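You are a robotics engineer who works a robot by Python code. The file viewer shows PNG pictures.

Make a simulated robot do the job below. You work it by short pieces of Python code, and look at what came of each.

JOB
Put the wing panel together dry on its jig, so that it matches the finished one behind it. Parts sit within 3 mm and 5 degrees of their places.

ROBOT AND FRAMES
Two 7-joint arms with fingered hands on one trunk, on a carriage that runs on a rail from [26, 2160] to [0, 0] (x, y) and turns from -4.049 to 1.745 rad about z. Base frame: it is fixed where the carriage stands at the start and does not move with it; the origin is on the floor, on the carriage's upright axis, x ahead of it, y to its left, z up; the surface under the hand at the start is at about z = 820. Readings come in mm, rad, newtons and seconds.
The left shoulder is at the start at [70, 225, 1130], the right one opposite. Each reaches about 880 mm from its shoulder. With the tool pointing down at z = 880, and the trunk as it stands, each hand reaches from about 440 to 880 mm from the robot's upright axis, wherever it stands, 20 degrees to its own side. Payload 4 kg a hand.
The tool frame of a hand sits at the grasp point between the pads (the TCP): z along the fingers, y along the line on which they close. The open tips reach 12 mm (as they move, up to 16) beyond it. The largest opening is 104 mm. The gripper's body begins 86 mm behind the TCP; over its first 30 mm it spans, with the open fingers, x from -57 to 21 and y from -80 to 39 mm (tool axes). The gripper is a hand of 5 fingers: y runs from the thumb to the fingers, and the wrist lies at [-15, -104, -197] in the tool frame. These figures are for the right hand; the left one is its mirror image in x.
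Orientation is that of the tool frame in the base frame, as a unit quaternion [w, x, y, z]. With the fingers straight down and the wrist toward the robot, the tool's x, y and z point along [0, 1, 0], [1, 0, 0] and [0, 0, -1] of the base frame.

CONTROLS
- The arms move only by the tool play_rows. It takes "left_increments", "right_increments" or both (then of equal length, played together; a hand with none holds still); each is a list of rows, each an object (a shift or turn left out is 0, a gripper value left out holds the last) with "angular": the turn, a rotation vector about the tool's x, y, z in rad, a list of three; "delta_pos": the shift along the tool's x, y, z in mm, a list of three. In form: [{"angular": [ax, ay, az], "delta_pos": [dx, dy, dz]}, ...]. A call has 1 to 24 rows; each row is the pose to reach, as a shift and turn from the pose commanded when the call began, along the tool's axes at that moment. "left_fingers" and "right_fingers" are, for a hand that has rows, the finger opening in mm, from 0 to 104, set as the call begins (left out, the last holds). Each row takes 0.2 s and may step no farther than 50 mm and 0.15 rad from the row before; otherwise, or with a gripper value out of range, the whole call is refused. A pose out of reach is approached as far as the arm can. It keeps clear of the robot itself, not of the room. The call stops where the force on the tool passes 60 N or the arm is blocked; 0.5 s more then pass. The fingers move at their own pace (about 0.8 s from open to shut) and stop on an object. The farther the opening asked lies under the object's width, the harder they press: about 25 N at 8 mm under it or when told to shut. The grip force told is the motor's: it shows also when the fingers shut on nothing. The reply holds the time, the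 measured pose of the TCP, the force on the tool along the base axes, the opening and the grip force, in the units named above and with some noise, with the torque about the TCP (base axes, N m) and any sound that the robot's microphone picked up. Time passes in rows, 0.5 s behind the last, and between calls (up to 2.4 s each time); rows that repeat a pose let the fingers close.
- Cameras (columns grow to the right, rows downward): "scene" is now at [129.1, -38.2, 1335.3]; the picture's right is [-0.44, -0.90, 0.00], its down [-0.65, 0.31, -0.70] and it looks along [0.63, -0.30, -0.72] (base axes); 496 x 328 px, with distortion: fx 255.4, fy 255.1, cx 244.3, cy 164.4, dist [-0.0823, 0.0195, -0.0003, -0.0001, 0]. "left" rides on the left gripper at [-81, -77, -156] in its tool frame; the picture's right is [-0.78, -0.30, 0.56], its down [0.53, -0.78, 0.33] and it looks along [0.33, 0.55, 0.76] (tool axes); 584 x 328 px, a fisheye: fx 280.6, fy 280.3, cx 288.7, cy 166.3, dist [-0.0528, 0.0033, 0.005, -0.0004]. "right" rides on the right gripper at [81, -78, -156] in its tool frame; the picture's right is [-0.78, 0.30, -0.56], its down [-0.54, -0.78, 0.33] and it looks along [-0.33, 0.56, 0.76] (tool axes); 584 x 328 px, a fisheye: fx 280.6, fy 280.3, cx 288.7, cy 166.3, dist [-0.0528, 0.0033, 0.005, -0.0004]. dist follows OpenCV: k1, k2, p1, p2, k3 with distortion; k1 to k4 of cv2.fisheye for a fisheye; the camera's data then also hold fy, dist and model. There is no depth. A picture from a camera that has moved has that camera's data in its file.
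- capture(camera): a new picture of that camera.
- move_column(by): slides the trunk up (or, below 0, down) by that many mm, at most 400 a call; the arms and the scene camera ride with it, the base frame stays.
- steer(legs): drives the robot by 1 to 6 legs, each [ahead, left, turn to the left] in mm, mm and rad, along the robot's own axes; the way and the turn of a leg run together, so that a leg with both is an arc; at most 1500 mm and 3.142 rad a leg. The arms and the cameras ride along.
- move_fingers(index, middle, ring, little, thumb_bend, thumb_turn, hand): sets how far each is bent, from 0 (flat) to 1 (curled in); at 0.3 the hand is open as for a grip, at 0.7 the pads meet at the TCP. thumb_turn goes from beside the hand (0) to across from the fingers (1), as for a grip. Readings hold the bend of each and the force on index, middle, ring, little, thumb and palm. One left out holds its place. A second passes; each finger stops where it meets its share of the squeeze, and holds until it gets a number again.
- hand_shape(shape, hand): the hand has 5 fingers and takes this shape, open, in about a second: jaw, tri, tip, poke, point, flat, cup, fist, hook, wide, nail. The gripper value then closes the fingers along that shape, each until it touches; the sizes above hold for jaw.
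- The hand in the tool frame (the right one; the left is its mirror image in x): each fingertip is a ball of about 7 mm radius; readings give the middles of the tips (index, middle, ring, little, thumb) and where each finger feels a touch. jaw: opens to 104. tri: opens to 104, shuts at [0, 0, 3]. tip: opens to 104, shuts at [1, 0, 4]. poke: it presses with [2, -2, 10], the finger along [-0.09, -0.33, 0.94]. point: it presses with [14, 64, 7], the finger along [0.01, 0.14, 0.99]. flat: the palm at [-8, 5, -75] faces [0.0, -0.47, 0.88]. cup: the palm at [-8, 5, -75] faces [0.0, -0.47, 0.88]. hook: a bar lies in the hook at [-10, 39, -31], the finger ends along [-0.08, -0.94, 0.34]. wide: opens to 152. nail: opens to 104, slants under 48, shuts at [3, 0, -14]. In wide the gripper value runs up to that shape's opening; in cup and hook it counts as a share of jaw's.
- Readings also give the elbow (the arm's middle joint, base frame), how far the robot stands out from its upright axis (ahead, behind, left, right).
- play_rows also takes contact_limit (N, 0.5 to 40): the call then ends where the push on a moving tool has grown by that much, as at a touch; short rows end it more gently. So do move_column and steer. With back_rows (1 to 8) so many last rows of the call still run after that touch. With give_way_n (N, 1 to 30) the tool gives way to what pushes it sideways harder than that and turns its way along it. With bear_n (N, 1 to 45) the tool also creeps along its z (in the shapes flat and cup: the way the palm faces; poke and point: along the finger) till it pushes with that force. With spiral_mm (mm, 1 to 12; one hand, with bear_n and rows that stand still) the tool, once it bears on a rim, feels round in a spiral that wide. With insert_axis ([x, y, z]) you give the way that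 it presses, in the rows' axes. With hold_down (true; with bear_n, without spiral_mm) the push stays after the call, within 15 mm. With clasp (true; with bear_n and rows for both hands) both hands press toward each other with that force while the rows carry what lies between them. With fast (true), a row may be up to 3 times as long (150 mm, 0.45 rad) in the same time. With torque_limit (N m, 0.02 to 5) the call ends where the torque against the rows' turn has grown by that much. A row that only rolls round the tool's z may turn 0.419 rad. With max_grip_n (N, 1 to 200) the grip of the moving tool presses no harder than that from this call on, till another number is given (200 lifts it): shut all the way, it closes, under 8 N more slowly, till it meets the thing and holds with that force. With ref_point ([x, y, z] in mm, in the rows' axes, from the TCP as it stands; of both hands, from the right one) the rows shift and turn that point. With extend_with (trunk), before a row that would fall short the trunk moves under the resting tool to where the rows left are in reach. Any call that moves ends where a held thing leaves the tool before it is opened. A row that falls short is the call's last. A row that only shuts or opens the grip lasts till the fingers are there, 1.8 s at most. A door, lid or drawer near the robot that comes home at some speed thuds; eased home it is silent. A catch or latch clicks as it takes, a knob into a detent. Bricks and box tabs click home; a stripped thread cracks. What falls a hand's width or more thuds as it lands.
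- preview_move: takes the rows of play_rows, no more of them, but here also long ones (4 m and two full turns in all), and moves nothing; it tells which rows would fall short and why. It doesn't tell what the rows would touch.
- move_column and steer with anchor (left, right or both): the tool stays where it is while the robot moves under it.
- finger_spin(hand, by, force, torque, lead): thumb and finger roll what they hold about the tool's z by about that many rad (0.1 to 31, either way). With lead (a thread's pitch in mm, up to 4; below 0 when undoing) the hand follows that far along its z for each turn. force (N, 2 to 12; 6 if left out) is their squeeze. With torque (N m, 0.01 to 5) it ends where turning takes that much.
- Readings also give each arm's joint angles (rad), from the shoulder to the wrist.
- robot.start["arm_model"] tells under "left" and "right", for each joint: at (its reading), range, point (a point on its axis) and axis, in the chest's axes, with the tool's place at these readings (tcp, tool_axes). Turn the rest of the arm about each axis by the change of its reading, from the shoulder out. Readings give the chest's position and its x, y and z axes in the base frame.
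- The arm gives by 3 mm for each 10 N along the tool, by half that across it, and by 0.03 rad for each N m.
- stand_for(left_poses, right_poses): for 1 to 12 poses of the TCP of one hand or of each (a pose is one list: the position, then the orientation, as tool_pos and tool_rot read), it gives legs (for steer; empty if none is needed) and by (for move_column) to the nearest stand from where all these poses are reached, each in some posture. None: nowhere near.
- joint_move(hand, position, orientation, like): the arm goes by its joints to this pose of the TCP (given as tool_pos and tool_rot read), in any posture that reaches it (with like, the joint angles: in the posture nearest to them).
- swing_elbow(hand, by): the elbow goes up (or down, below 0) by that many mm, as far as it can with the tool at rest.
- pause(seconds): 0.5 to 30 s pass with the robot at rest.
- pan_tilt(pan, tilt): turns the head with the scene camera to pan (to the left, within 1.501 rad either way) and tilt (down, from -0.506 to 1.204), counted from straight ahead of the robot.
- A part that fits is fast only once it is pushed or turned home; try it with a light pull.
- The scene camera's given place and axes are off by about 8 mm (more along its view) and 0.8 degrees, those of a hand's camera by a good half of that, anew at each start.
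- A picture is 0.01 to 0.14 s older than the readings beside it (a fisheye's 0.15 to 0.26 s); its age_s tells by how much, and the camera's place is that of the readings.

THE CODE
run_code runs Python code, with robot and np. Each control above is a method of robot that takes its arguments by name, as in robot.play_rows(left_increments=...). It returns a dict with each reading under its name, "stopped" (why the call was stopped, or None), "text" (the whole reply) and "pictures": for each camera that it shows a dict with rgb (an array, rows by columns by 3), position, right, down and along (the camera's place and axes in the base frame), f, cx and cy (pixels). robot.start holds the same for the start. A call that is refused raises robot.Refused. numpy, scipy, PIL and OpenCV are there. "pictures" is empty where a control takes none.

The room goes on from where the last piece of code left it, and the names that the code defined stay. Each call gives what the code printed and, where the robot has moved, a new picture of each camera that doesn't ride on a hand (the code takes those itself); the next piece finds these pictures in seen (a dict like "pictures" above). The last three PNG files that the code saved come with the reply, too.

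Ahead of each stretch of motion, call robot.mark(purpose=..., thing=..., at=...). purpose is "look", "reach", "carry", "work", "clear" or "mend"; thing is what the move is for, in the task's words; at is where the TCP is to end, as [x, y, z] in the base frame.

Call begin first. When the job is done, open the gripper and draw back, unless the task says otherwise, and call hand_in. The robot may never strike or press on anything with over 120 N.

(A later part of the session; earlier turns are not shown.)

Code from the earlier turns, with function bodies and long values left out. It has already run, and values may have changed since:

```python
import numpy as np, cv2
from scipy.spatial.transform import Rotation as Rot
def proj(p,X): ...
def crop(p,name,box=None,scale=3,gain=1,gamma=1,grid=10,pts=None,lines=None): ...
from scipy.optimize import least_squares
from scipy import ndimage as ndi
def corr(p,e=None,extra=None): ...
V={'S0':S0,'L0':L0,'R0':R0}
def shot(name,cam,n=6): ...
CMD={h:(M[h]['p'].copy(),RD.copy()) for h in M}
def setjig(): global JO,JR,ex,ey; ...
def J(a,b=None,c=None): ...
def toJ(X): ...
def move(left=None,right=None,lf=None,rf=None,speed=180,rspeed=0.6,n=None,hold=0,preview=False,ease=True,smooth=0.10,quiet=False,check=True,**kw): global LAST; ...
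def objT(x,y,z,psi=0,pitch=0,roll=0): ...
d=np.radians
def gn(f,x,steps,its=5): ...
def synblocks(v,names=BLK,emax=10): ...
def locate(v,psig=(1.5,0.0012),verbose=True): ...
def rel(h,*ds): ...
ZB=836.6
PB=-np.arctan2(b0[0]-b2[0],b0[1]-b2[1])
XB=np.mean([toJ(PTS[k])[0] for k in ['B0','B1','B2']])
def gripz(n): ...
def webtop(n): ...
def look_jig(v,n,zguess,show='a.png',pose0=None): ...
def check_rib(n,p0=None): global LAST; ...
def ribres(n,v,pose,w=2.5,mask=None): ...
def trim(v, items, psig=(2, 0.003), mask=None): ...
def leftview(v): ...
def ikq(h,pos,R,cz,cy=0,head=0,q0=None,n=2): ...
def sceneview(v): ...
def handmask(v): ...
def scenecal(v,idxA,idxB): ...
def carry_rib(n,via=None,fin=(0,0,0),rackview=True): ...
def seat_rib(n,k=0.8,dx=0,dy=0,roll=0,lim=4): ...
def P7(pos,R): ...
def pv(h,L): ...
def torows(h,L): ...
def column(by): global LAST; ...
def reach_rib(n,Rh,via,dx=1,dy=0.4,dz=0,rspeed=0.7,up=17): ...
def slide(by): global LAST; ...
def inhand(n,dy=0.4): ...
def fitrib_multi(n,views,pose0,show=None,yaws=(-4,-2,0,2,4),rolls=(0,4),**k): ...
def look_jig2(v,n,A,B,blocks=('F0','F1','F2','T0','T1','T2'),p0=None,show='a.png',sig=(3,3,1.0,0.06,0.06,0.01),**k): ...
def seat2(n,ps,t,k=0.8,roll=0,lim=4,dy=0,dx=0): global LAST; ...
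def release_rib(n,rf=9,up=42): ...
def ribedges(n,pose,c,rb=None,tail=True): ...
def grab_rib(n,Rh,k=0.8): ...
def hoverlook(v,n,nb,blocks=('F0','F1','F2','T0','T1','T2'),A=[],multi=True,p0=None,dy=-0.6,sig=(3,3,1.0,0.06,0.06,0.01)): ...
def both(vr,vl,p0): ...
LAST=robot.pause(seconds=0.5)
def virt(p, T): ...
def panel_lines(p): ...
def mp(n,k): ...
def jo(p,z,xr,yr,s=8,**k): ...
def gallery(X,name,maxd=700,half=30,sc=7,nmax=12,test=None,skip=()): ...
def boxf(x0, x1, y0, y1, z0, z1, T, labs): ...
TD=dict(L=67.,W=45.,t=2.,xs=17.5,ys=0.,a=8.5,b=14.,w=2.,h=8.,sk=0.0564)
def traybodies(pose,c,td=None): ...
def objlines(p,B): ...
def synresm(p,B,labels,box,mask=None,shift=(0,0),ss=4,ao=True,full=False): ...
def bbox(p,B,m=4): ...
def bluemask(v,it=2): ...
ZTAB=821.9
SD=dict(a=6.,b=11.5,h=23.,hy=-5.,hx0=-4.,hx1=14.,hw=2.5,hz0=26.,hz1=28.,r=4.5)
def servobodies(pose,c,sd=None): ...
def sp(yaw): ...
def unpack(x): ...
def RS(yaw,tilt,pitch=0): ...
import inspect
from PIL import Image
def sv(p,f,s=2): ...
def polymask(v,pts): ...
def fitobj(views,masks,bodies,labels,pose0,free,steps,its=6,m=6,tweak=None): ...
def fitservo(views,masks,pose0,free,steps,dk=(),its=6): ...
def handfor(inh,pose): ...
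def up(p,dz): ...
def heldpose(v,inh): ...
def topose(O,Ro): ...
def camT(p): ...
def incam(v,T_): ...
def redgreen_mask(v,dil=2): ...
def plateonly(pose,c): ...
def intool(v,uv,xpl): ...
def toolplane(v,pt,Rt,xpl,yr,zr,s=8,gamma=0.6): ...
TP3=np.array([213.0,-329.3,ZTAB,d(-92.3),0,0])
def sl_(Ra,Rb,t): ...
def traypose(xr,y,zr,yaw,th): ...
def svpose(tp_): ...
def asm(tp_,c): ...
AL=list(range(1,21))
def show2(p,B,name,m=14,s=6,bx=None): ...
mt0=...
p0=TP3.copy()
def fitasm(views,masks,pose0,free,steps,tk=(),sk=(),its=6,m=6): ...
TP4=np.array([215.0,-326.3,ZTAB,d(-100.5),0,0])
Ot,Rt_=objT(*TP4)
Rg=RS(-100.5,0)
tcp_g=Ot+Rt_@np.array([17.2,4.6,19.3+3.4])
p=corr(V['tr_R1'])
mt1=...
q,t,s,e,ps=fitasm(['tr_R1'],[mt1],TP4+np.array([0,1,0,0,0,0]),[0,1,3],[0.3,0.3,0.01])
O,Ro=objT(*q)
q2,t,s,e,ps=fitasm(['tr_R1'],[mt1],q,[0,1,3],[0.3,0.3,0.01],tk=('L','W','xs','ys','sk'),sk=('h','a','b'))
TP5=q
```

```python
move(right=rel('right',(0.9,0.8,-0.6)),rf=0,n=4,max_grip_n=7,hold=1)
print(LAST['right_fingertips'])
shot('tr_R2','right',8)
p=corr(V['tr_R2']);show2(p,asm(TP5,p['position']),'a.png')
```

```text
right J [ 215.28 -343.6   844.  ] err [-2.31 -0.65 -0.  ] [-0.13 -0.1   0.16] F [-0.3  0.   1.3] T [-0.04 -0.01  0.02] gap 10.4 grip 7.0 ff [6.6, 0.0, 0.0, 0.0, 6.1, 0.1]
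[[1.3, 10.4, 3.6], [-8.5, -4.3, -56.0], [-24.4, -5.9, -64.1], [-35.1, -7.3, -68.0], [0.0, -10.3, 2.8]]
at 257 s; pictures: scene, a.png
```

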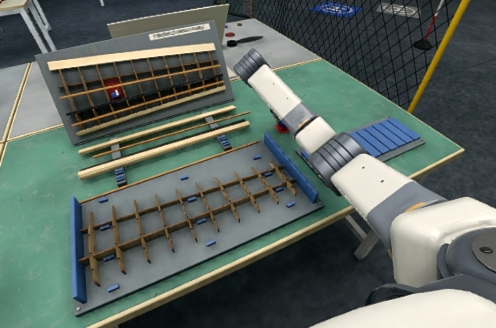

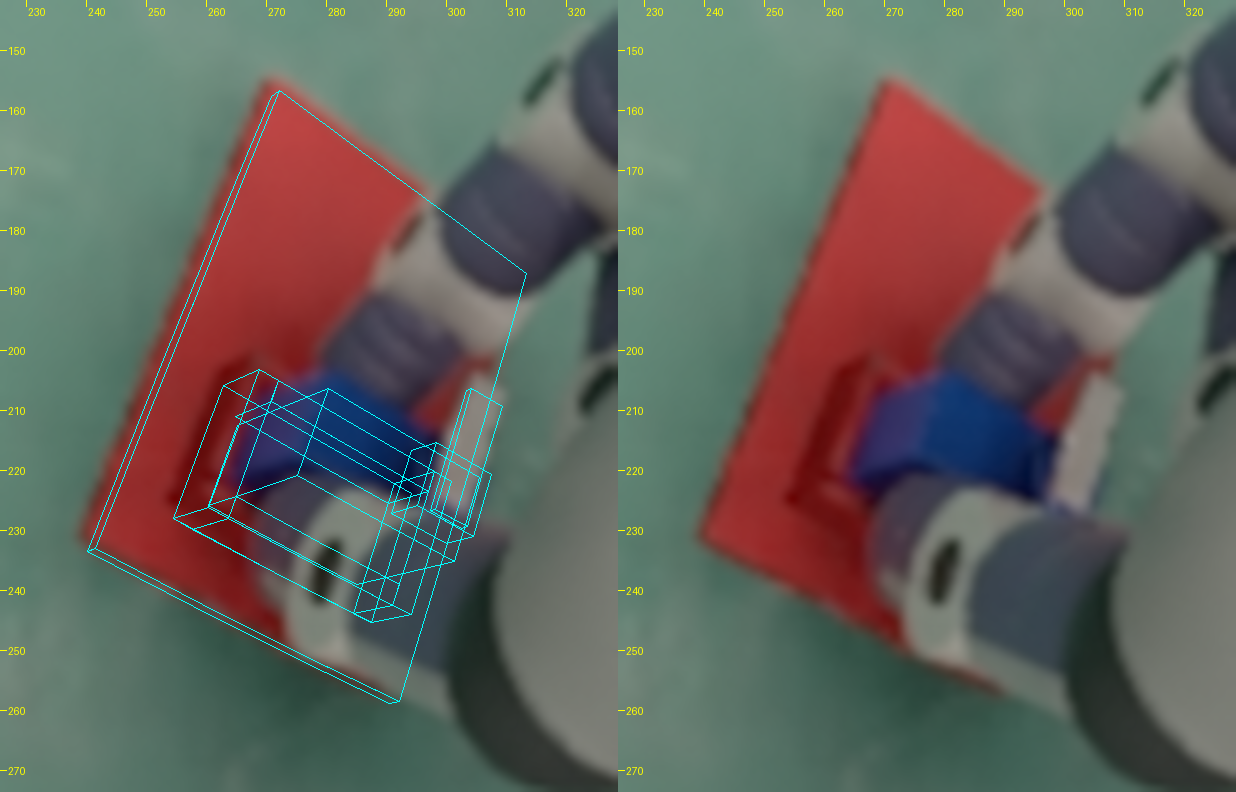

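```python
mt2=polymask('tr_R2',[(250,226),(262,198),(276,194),(286,186),(291,174),(298,168),(305,150),(335,150),(335,285),(292,285),(290,255),(276,248),(266,242)])
def fitplate(views,masks,pose0,free,steps,tk=(),its=6,m=6):
    ps=[corr(V[v]) if isinstance(v,str) else v for v in views]
    bxs=[bbox(p,plateonly(pose0,p['position']),m) for p in ps];TD0=dict(TD)
    def un(x):
        q=np.array(pose0,float);q[free]=x[:len(free)];TD.update(dict(zip(tk,x[len(free):])));return q
    def f(x):
        q=un(x);return np.concatenate([synresm(p,plateonly(q,p['position']),[1,2],b,m_).ravel() for p,b,m_ in zip(ps,bxs,masks)])
    x=gn(f,np.r_[np.array(pose0,float)[free],[TD[k] for k in tk]],list(steps)+[0.3 if k!='sk' else 0.01 for k in tk],its)
    x=x[0] if isinstance(x,tuple) else x
    e=float(np.sqrt(np.mean(f(x)**2)));q=un(x);t=dict(TD);TD.update(TD0);return q,t,e,ps
q,t,e,ps=fitplate(['tr_R2'],[mt2],TP5+np.array([0,-1,0,0,0,0]),[0,1,3],[0.3,0.3,0.01],tk=('L','sk'))
print(q,np.degrees(q[3]),t['L'],t['sk'],e)
for v,m_,p_ in [('tr_R0',mt0|polymask('tr_R0',[(235,234),(250,206),(268,208),(286,212),(296,214),(292,245),(270,255)]),TP4),('tr_R1',mt1|polymask('tr_R1',[(248,230),(262,199),(283,199),(300,202),(312,203),(305,245),(270,245)]),TP5)]:
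    q_,t_,e_,_=fitplate([v],[m_],p_,[0,1,3],[0.3,0.3,0.01],tk=('L','sk','W'));print(v,q_,np.degrees(q_[3]),t_['L'],t_['sk'],t_['W'],e_)
TD0=dict(TD);TD.update(L=t['L'],sk=t['sk']);show2(ps[0],plateonly(q,ps[0]['position']),'a.png');TD.update(TD0)
```

```text
[ 216.5  -326.62  821.9    -1.73    0.      0.  ] -99.40553173724392 66.51188140126003 0.07185743740572556 6.0917142549789105
tr_R0 [ 215.95 -325.1   821.9    -1.76    0.      0.  ] -100.57791099282946 67.64616223790046 0.04525844787168486 45.490913975647665 5.077297338608661
tr_R1 [ 216.16 -323.83  821.9    -1.75    0.      0.  ] -100.33757881442949 67.47714026518187 0.065820360226788 45.736052823082275 5.144843096948883
at 257 s; pictures: a.png
```

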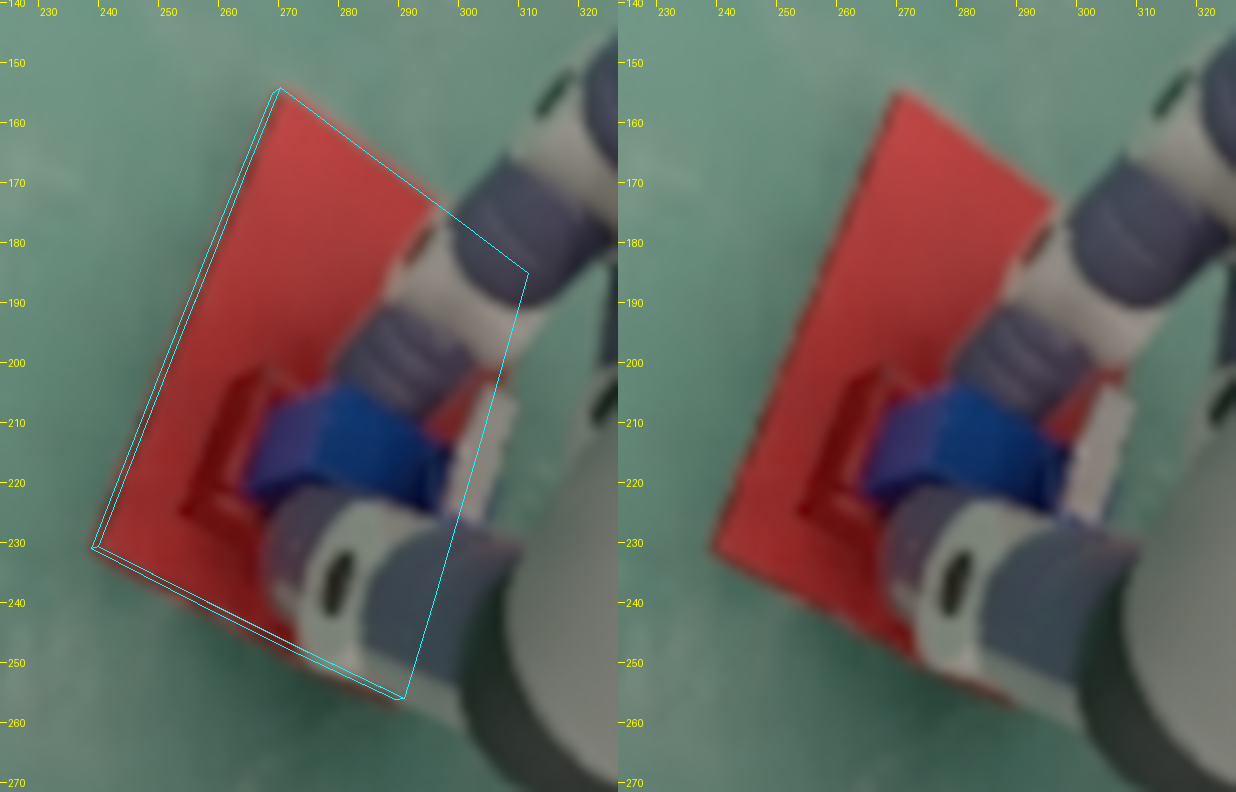

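```python
TD.update(L=67.0,W=45.2,sk=0.0564)
q,t,e,ps=fitplate(['tr_R2'],[mt2],q,[0,1,3],[0.3,0.3,0.01]);TPh=q.copy();print(q,np.degrees(q[3]))
O,Ro=objT(*TPh);TRin=(V['tr_R2']['tR'].T@(O-V['tr_R2']['tp']),V['tr_R2']['tR'].T@Ro);print(TRin)
c2,R2c=camT(corr(V['tr_R2']));TRcam=(R2c.T@(O-c2),R2c.T@Ro)
tpz=traypose(69.4,100,ZB,0,d(6))
car=[(CMD['right'][0]+[0,0,30],CMD['right'][1]),handfor(TRin,[195,-305,900,d(-85),0,0]),handfor(TRin,[90,-110,915,d(-38),0,d(3)]),handfor(TRin,up(tpz,56)),handfor(TRin,up(tpz,29))]
robot.mark(purpose='carry',thing='servo tray with servo',at=handfor(TRin,tpz)[0].tolist())
move(right=car,speed=170,rspeed=0.6,hold=2)
print(LAST['right_joint angles'],LAST['right_elbow'],LAST['right_fingertips'])
shot('tr_R3','right',8);shot('tr_L3','left',6);shot('tr_S3','scene',6)
qs=incam('tr_R3',TRcam);print(qs,np.degrees(qs[3:]))
sv(V['tr_R3'],'a.png')
p=corr(V['tr_R3']);show2(p,plateonly(qs,p['position']),'b.png',m=25,s=5)
```

```text
[ 216.48 -326.34  821.9    -1.74    0.      0.  ] -99.47512320400358
(array([ -1.97, -17.23,  22.06]), array([[ 0.02,  1.  ,  0.  ],
       [ 1.  , -0.02,  0.  ],
       [ 0.  ,  0.  , -1.  ]]))
right J [ 19.98 101.13 892.6 ] err [-2.23 -0.53 -0.18] [-0.03 -0.14  0.29] F [ 0.3  0.4 -1. ] T [0.01 0.   0.03] gap 10.7 grip 7.1 ff [6.0, 0.0, 0.1, 0.0, 6.0, 0.1]
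[1.712, 0.271, -1.815, 2.0, 1.072, -1.447, 1.833] [399.6, -297.4, 1174.2] [[1.3, 10.4, 3.6], [-7.7, -3.3, -58.6], [-24.8, -5.4, -65.5], [-37.1, -4.6, -70.7], [0.0, -10.3, 2.8]]
[  2.34  98.11 870.98   0.01   0.     0.11] [0.38 0.02 6.14]
at 264 s; pictures: scene, a.png, b.png
```

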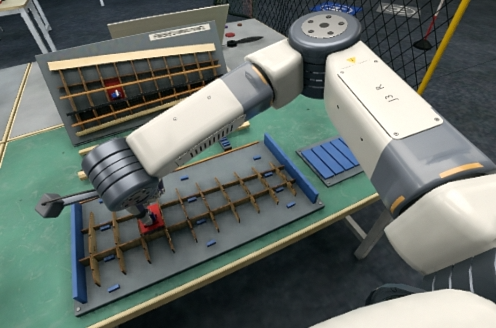

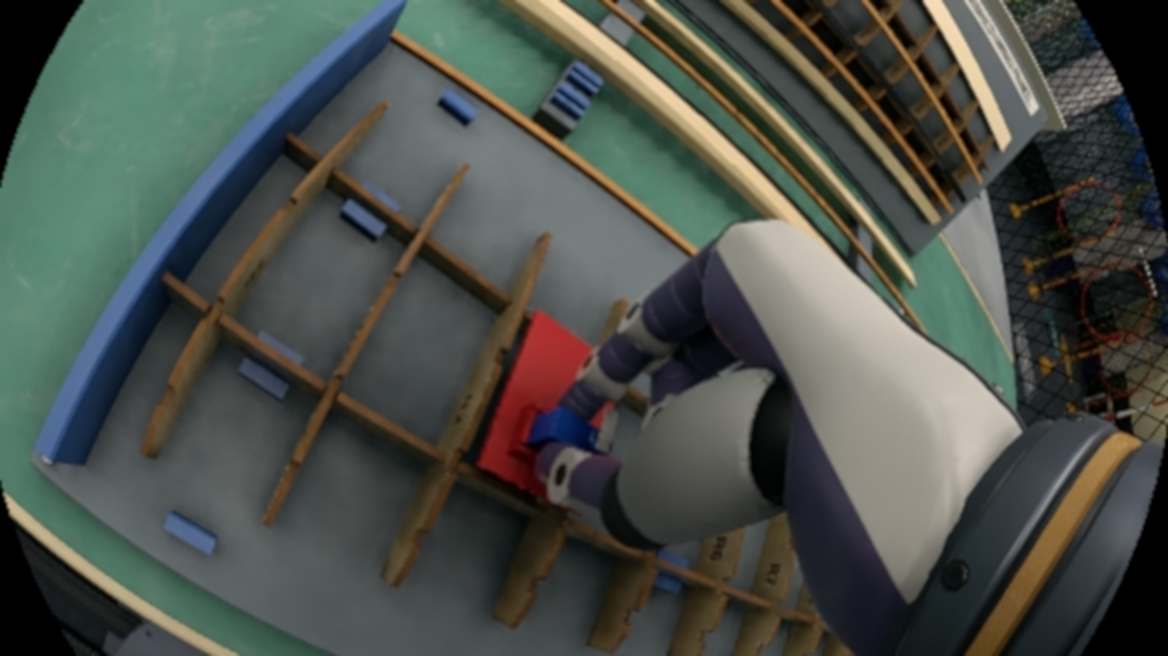

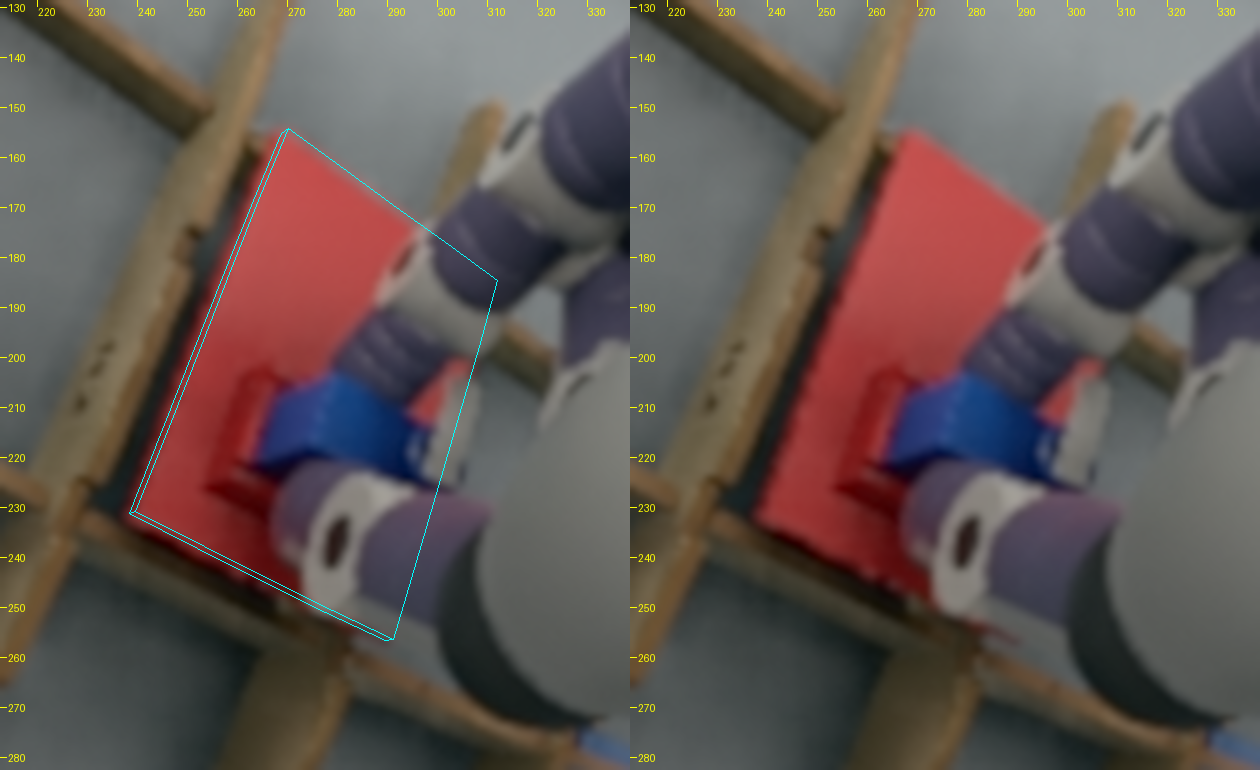

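```python
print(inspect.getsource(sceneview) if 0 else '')
r_=synblocks('tr_R3',['F0','A0','B0','T0'],emax=14);print(r_ if not isinstance(r_,dict) else {k:np.round(v,1) for k,v in r_.items()})
pR=locate('tr_R3');print(type(pR), toJ(pR['position'])-toJ(corr(V['tr_R3'])['position']))
Bp=asm(qs,pR['position'])
ps=corr(V['tr_S3']);show2(ps,plateonly(qs,ps['position']),'a.png',m=14,s=10)
pl_=corr(V['tr_L3']);print(proj(pl_,J(30,100,870)));sv(V['tr_L3'],'b.png')
```

```text
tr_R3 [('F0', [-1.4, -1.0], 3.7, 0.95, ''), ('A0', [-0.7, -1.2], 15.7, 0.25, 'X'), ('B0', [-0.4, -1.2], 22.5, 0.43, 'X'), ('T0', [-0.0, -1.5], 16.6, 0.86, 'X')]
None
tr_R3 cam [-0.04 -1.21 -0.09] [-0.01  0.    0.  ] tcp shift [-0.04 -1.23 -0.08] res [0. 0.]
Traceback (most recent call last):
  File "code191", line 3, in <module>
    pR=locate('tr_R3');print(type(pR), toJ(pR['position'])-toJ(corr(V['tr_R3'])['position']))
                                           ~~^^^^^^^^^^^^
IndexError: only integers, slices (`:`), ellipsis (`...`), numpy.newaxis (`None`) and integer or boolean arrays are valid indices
at 264 s; pictures: none, as the robot has not moved
```

```python
print(V['tr_R3']['extra'])
p=corr(V['tr_R3'])
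crop(p,'a.png',(120,70,330,300),6,gamma=0.6,lines=panel_lines(p))
```

```text
[-0.06 -1.21 -0.09 -0.    0.    0.  ]
at 264 s; pictures: a.png
```

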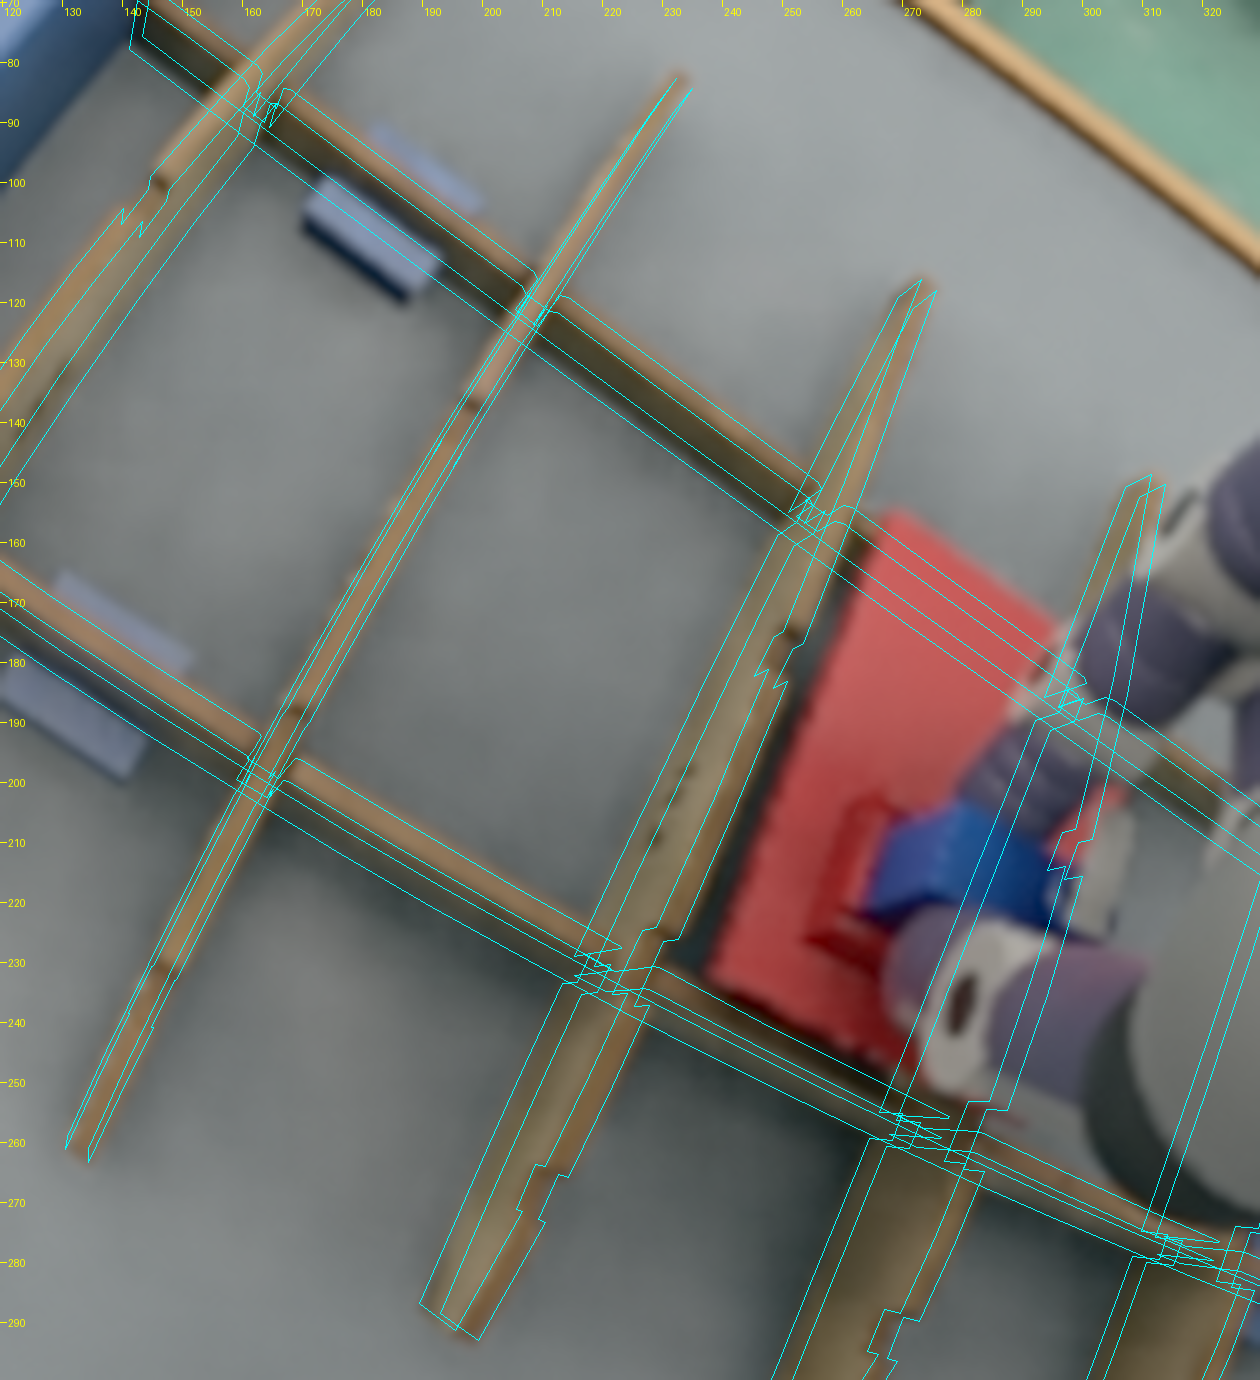

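```python
def plateedges(pose):
    O,Ro=objT(*pose);L_,W_,t_,k=TD['L'],TD['W']/2,TD['t'],TD['sk'];T=lambda *v:O+Ro@np.array(v,float)
    return {'left':(T(3,W_,t_/2),T(L_+k*W_-3,W_,t_/2),T(20,0,0)),'front':(T(0,W_-2,t_/2),T(0,W_-22,t_/2),T(20,0,0)),'rear':(T(L_+k*(W_-2),W_-2,t_),T(L_+k*(W_-22),W_-22,t_),T(20,0,0))}
def rededge(v,pose,w=5):
    p=corr(V[v]);I=np.asarray(p['rgb'],np.float32);C=(I[...,0]-I[...,1]);out={}
    for k,(a,b,cin) in plateedges(pose).items():
        tt=np.linspace(0,1,16);uv=proj(p,a+tt[:,None]*(b-a));dr=uv[-1]-uv[0];dr/=np.linalg.norm(dr);nr=np.array([-dr[1],dr[0]])
        if nr@(uv.mean(0)-proj(p,cin))<0: nr=-nr
        ss=np.arange(-w,w+.01,.25);res=[]
        for seg in np.array_split(np.arange(16),4 if k=='left' else 2):
            pr=np.mean([ndi.map_coordinates(C,[(uv[i]+ss[:,None]*nr)[:,1],(uv[i]+ss[:,None]*nr)[:,0]],order=3) for i in seg],0)
            g=-np.gradient(pr);i0=np.argmax(ndi.gaussian_filter1d(g,2));wd=np.clip(g,0,None)*(np.abs(ss-ss[i0])<2.1)
            s0=(wd*ss).sum()/wd.sum();t0=tt[seg].mean();res.append((t0,proj(p,a+t0*(b-a))+s0*nr,nr,s0))
        out[k]=res
    return out
ref_e=rededge('tr_R2',TPh);bias={k:np.array([r[3] for r in v_]) for k,v_ in ref_e.items()};print(bias)
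def fittray(v,sig=(0.3,0.3,0.3,0.02,0.06,0.02),cam0=None):
    base=incam(v,TRcam);O0,R0=objT(*base);piv=O0+R0@np.array([17.2,3.0,19.0])
    def mk_(x):
        dR=R0@Rot.from_rotvec([x[4],x[5],x[3]]).as_matrix()@R0.T
        return topose(piv+dR@(O0-piv)+R0@x[:3],dR@R0)
    x=np.zeros(6);p=corr(V[v])
    for it in range(2):
        ob=rededge(v,mk_(x))
        def f(x):
            E=plateedges(mk_(x));r=[]
            for k in E:
                a,b,_=E[k]
                for (t0,uv,nr,s0),bi in zip(ob[k],bias[k]): r.append(((uv-proj(p,a+t0*(b-a)))@nr-bi)/0.15)
            return np.r_[r,x/np.array(sig)]
        s=least_squares(f,x,x_scale=np.array(sig),loss='soft_l1');x=s.x
    q=mk_(x);O,Ro=objT(*q);L_,W_,k=TD['L'],TD['W']/2,TD['sk']
    print(v,'inhand',x[:3].round(2),np.degrees(x[3:]).round(2),'res',s.fun[:-6].round(1))
    print(' pose',q[:3].round(2),np.degrees(q[3:]).round(2))
    for nm,c in [('FL',(0,W_,0)),('FR',(0,-W_,0)),('RL',(L_+k*W_,W_,0)),('RR',(L_-k*W_,-W_,0))]:
        X=toJ(O+Ro@np.array(c));print('  ',nm,X.round(1),'clear x %.1f y %.1f'%((X[0]-1.5) if nm[0]=='F' else (XB-PB*X[1]-1.5-X[0]),(123.5-X[1]) if nm[1]=='L' else X[1]-76.5))
    return q
print(XB,PB)
q3=fittray('tr_R3')
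show2(corr(V['tr_R3']),asm(q3,corr(V['tr_R3'])['position']),'a.png',m=14,s=6)
```

```text
{'left': array([ 0.24,  0.24, -0.03, -0.29]), 'front': array([0.48, 0.74]), 'rear': array([0.69, 0.48])}
66.23330650479484 -0.05643561694711396
tr_R3 inhand [-0.29  0.52 -0.19] [1.06 1.83 0.79] res [ 0.1  0.2  0.1 -0.1 -0.   0.3 -0.4  0.4]
 pose [  1.79  97.68 870.91] [1.23 1.96 6.92]
   FL [  1.3 120.3 871.7] clear x -0.2 y 3.2
   FR [  2.3  75.1 870.1] clear x 0.8 y -1.4
   RL [ 69.1 122.  863.5] clear x 2.6 y 1.5
   RR [ 67.5  76.8 862.2] clear x 1.6 y 0.3
at 264 s; pictures: a.png
```

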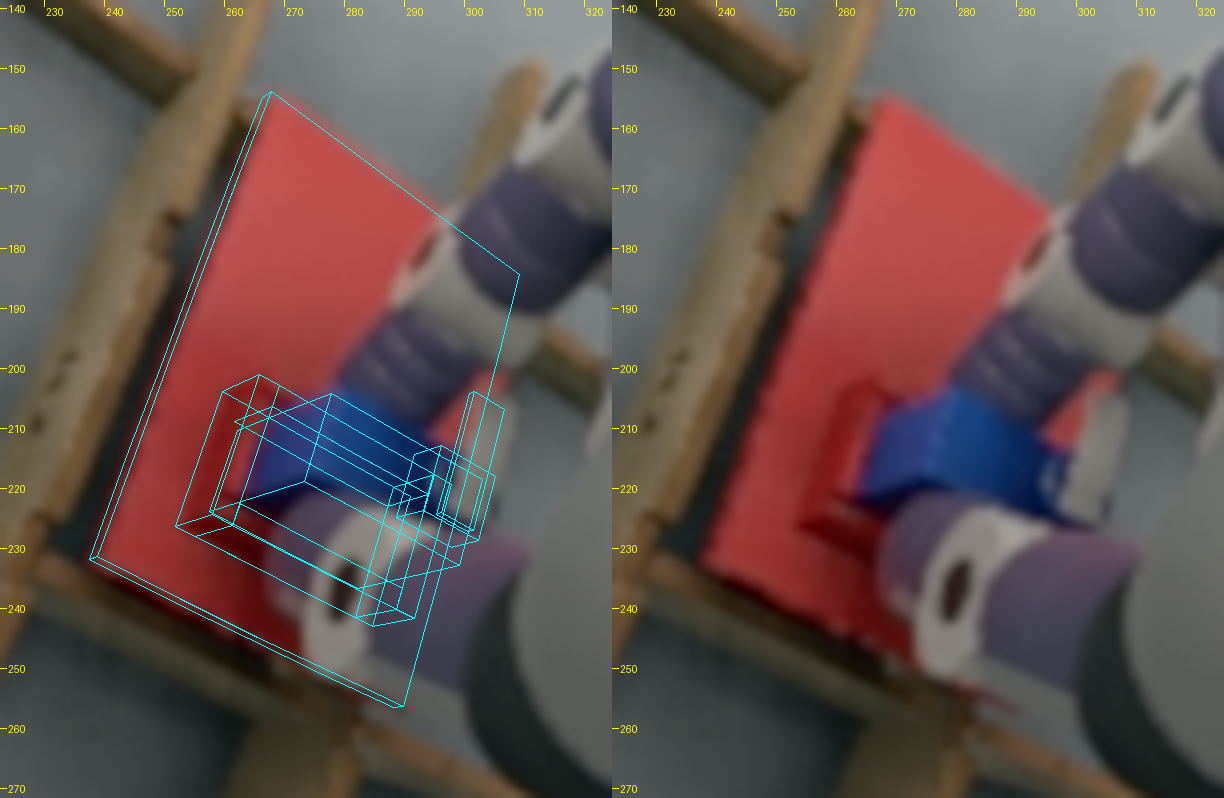

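```python
def correct(h,qnow,qwant):
    O0,R0=objT(*qnow);O1,R1=objT(*qwant);dR=R1@R0.T;p_,R_=CMD[h]
    return (O1+dR@(p_-O0),dR@R_)
qw=np.array([2.2,99.8,870.5,0,0,d(6.3)])
a1=correct('right',q3,qw);a2=correct('right',q3,up(qw,-8.0))
move(right=[a1,a2],speed=14,rspeed=0.15,hold=2,contact_limit=2,smooth=0.0)
shot('tr_R4','right',8);V['tr_R4']['extra']=V['tr_R3']['extra'].copy()
synblocks('tr_R4',['F0','T0'],emax=20);locate('tr_R4')
q4=fittray('tr_R4')
p=corr(V['tr_R4']);crop(p,'a.png',(190,110,330,290),7,gamma=0.6,lines=panel_lines(p)+objlines(p,plateonly(q4,p['position'])));crop(p,'b.png',(190,110,330,290),7,gamma=0.6)
```

```text
right J [ 20.76 102.24 882.7 ] err [-1.69 -1.84 -1.76] [ 0.07 -0.3   0.41] F [0.1 0.  1.8] T [0.01 0.03 0.01] gap 10.7 grip 6.8 ff [6.2, 0.0, 0.1, 0.0, 6.1, 0.0]
tr_R4 [('F0', [1.4, -1.8], 4.1, 0.93, ''), ('T0', [1.3, -0.1], 17.0, 0.78, 'X')]
tr_R4 cam [-1.61 -0.77  0.19] [-0.01  0.01  0.  ] tcp shift [-1.64 -0.79  0.19] res [-0.  0.]
tr_R4 inhand [-0.41 -0.29  0.04] [ 1.41 -5.79  0.01] res [ 0.2 -3.   0.4  0.2  0.4  0.1  0.6 -0.4]
 pose [  1.1   96.53 861.61] [ 1.07 -7.39  5.29]
   FL [  0.7 118.9 858.7] clear x -0.8 y 4.6
   FR [  1.5  74.1 864.5] clear x 0.0 y -2.4
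   RL [ 68.7 119.4 852.5] clear x 2.8 y 4.1
   RR [ 67.   74.6 858.5] clear x 2.0 y -1.9
at 266 s; pictures: scene, a.png, b.png
```

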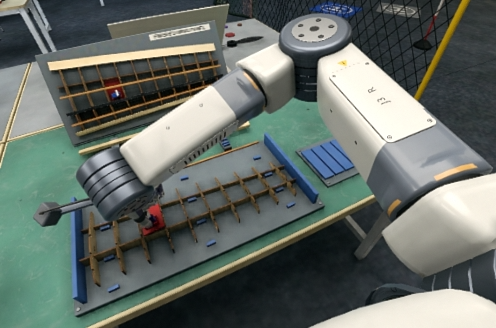

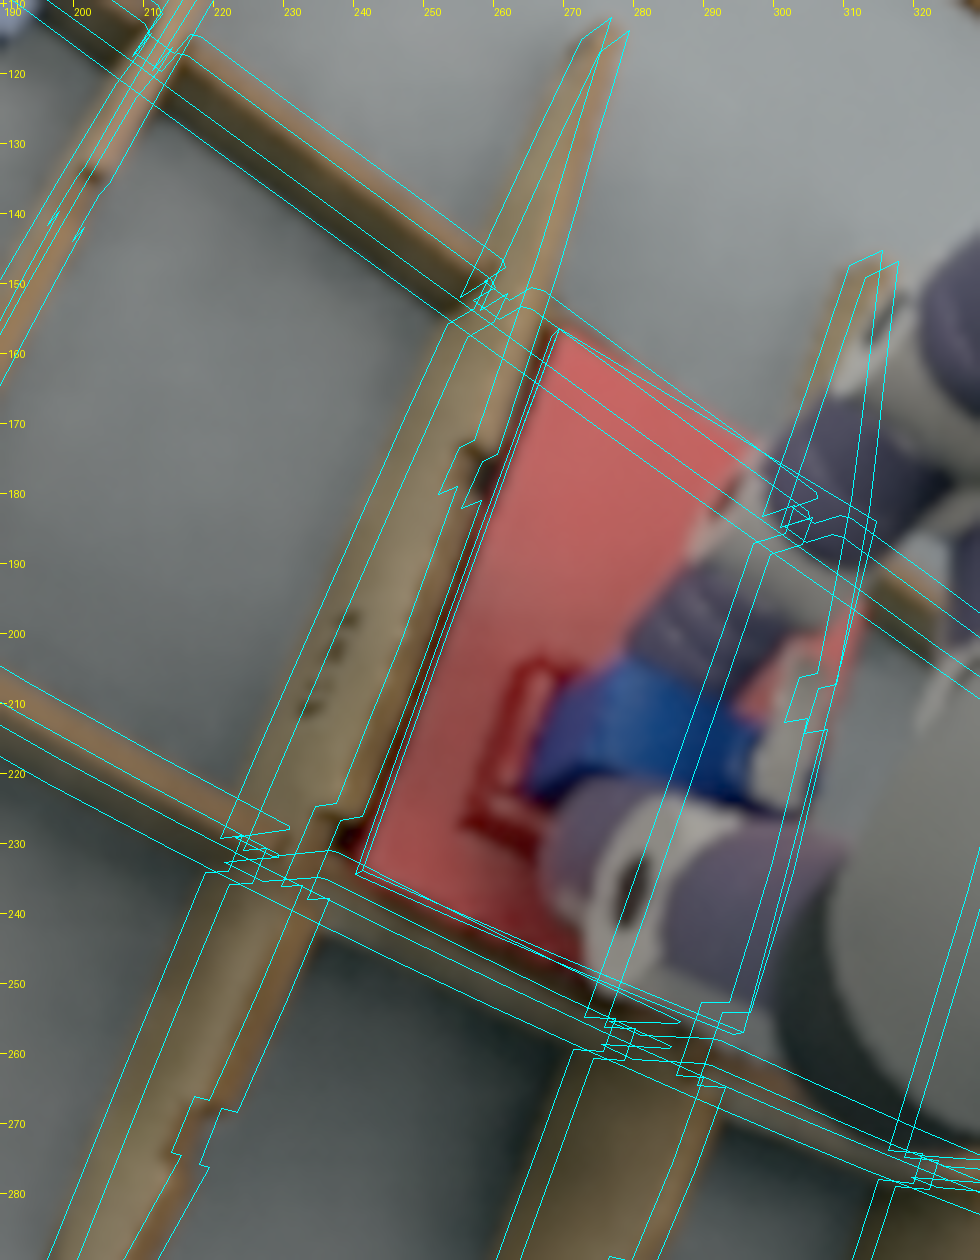

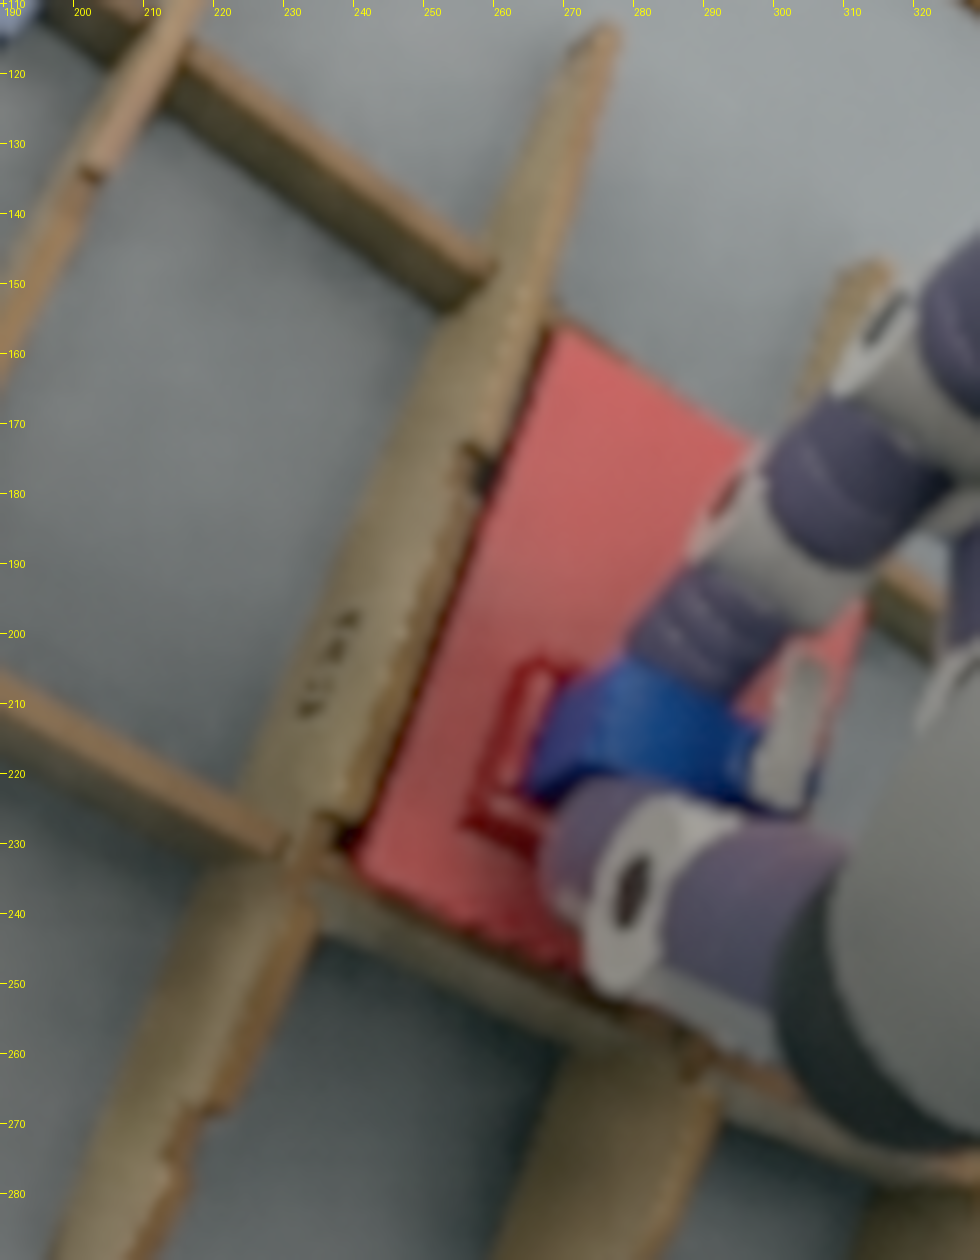

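```python
robot.mark(purpose='mend',thing='servo tray with servo',at=handfor(TRin,tpz)[0].tolist())
qa=q4.copy();qa[2]+=3.0
qw=np.array([2.6,100.0,867.0,0,0,d(6.0)])
a1=correct('right',q4,qa);a2=correct('right',q4,qw)
move(right=[a1,a2],speed=14,rspeed=0.2,hold=2,smooth=0.1)
shot('tr_R5','right',8);V['tr_R5']['extra']=V['tr_R3']['extra'].copy()
O,Ro=objT(*q4);c2,R2c=camT(corr(V['tr_R4']));TRcam0=TRcam;TRcam=(R2c.T@(O-c2),R2c.T@Ro)
synblocks('tr_R5',['F0','T0'],emax=20);locate('tr_R5')
q5=fittray('tr_R5')
p=corr(V['tr_R5']);crop(p,'a.png',(190,110,330,290),7,gamma=0.6,lines=panel_lines(p)+objlines(p,plateonly(q5,p['position'])))
shot('tr_S5','scene',8);ps=corr(V['tr_S5']);show2(ps,plateonly(q5,ps['position']),'b.png',m=14,s=12)
```

```text
right J [ 21.86 102.56 889.9 ] err [-2.53 -1.6  -0.4 ] [-0.13 -0.14  0.28] F [ 0.9 -0.6 -0.2] T [ 0.01 -0.02  0.02] gap 10.7 grip 7.2 ff [5.9, 0.0, 0.0, 0.0, 6.0, 0.1]
tr_R5 [('F0', [1.5, 1.7], 3.6, 0.95, ''), ('T0', [0.8, 1.1], 17.4, 0.76, 'X')]
tr_R5 cam [ 0.54  0.24 -0.06] [ 0. -0. -0.] tcp shift [ 0.55  0.24 -0.06] res [ 0. -0.]
tr_R5 inhand [ 0.16  0.87 -0.08] [-0.04  3.79  0.67] res [ 1.3 -1.4  0.4 -0.   0.3 -0.8 -0.3  0.1]
 pose [  2.3  102.02 867.61] [-0.61  3.69  6.79]
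   FL [  2.5 124.6 869.1] clear x 1.0 y -1.1
   FR [  2.1  79.5 866.2] clear x 0.6 y 3.0
   RL [ 70.3 124.4 861. ] clear x 1.4 y -0.9
   RR [ 67.3  79.3 858.4] clear x 1.9 y 2.8
at 267 s; pictures: scene, a.png, b.png
```

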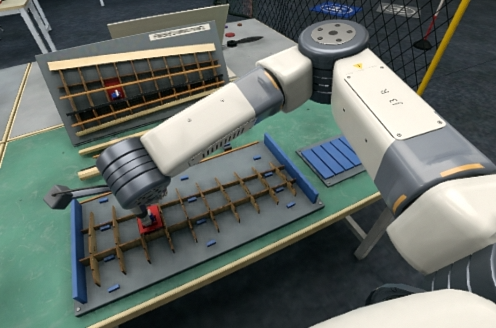

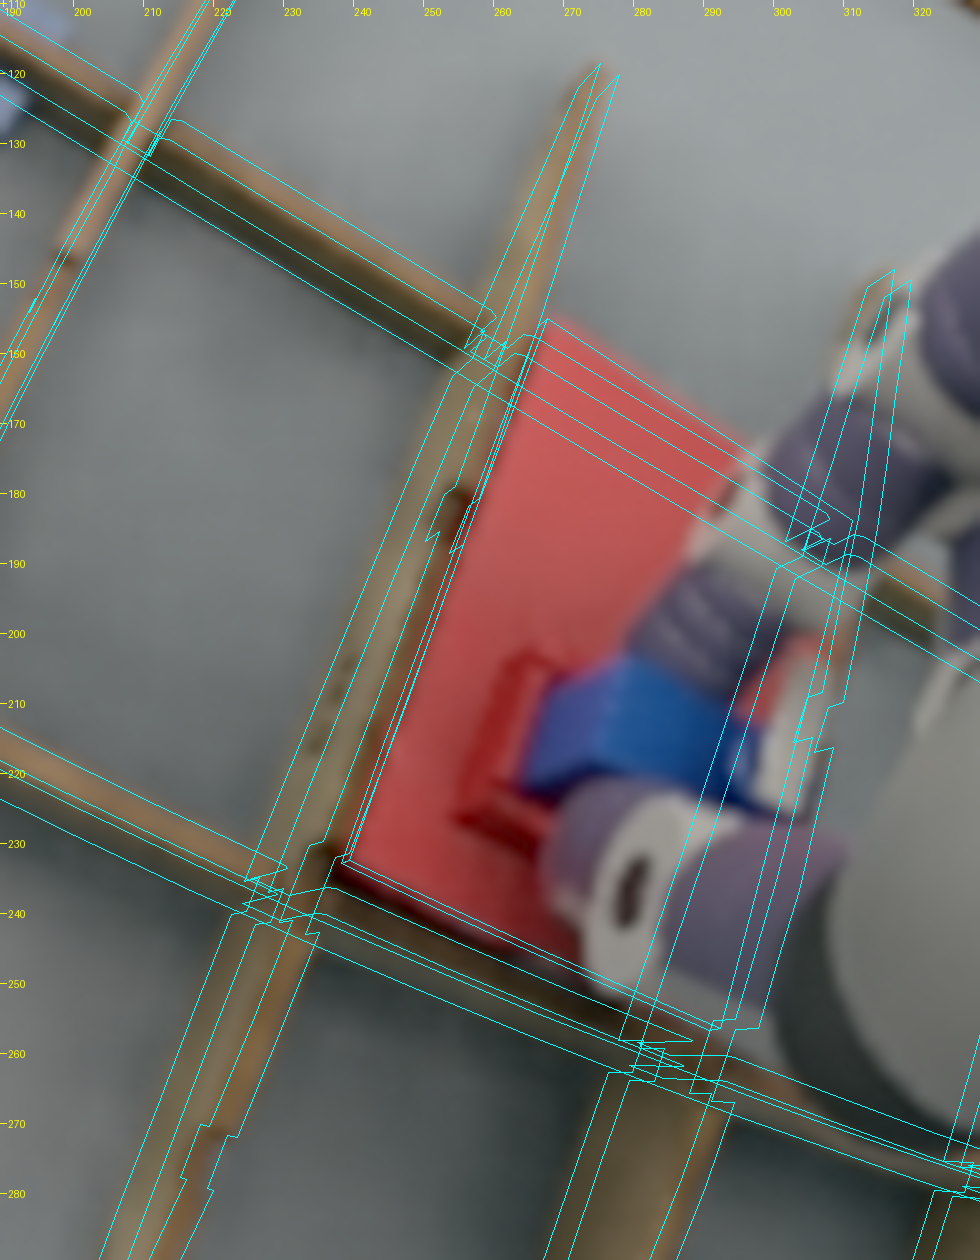

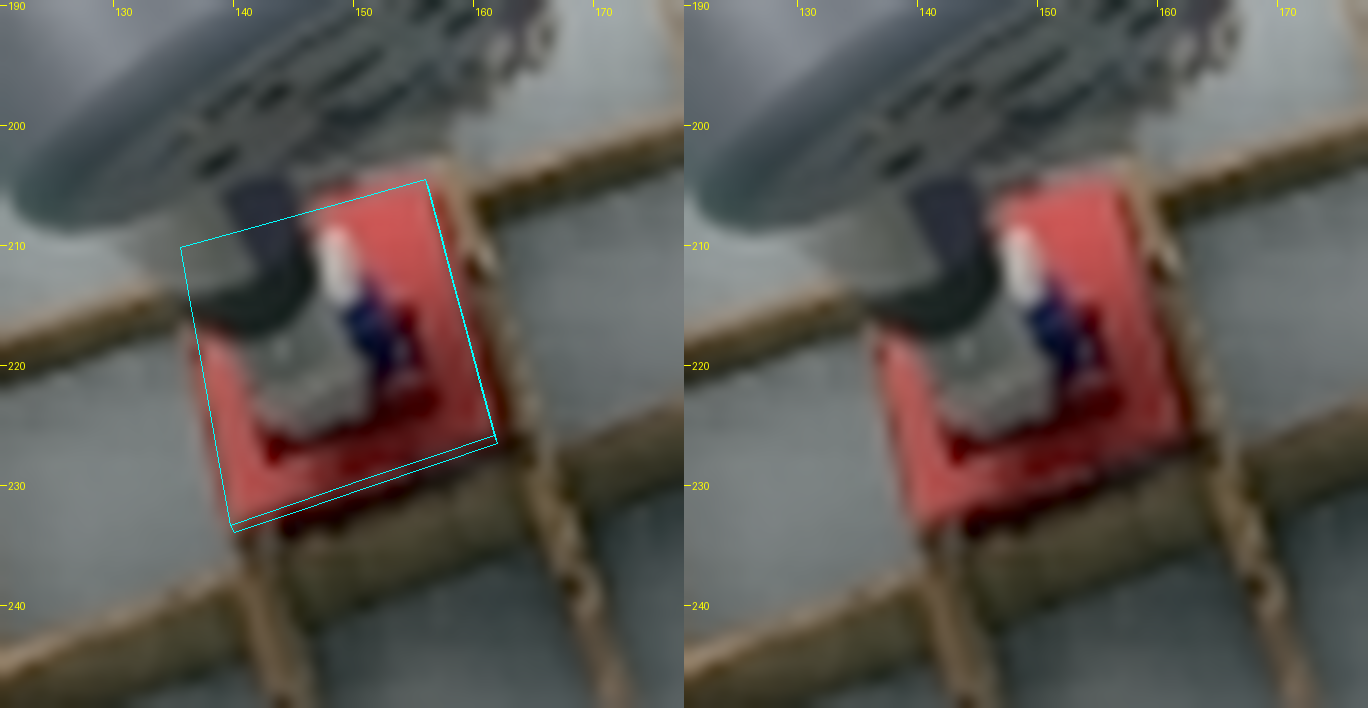

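```python
robot.mark(purpose='carry',thing='servo tray with servo',at=handfor(TRin,tpz)[0].tolist())
move(right=rel('right',(0.2,-2.2,-0.8),(0.4,-3.0,-2.0),(0.4,-3.0,-6.0)),speed=8,hold=2,contact_limit=2,smooth=0.1)
def traylook(v,prev):
    global TRcam
    shot(v,'right',8);V[v]['extra']=V['tr_R3']['extra'].copy()
    O,Ro=objT(*prev[1]);c2,R2c=camT(corr(V[prev[0]]));TRcam=(R2c.T@(O-c2),R2c.T@Ro)
    synblocks(v,['F0'],emax=20);locate(v);q=fittray(v)
    p=corr(V[v]);I1=crop(p,None,(210,130,330,280),6,gamma=0.6,lines=panel_lines(p)+objlines(p,plateonly(q,p['position'])));I2=crop(p,None,(210,130,330,280),6,gamma=0.6)
    O_=Image.new('RGB',(I1.size[0]*2,I1.size[1]));O_.paste(I1,(0,0));O_.paste(I2,(I1.size[0],0));O_.save('a.png')
    shot(v+'s','scene',8);ps=corr(V[v+'s']);show2(ps,plateonly(q,ps['position']),'b.png',m=14,s=12);return q
q6=traylook('tr_R6',('tr_R5',q5))
```

```text
right J [ 21.5   99.55 882.8 ] err [-3.28 -1.61 -1.5 ] [-0.13 -0.13  0.19] F [-0.2 -0.6 -0.4] T [ 0.01  0.01 -0.01] gap 10.7 grip 6.9 ff [6.0, 0.1, 0.0, 0.0, 6.0, 0.0]
tr_R6 [('F0', [1.0, -0.0], 4.1, 0.94, '')]
tr_R6 cam [-0.43 -0.56 -0.01] [-0.  0.  0.] tcp shift [-0.44 -0.57 -0.01] res [0. 0.]
tr_R6 inhand [ 0.02 -0.21  0.08] [0.38 0.19 0.03] res [-0.2 -0.7  1.1 -0.1 -0.9  1.1  0.   0.1]
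 pose [  2.56  98.27 861.82] [-0.15  3.87  6.76]
   FL [  2.6 120.8 863.3] clear x 1.1 y 2.7
   FR [  2.5  75.7 860.3] clear x 1.0 y -0.8
   RL [ 70.4 121.2 855.3] clear x 1.2 y 2.3
   RR [ 67.8  76.1 852.6] clear x 1.3 y -0.4
at 269 s; pictures: scene, a.png, b.png
```

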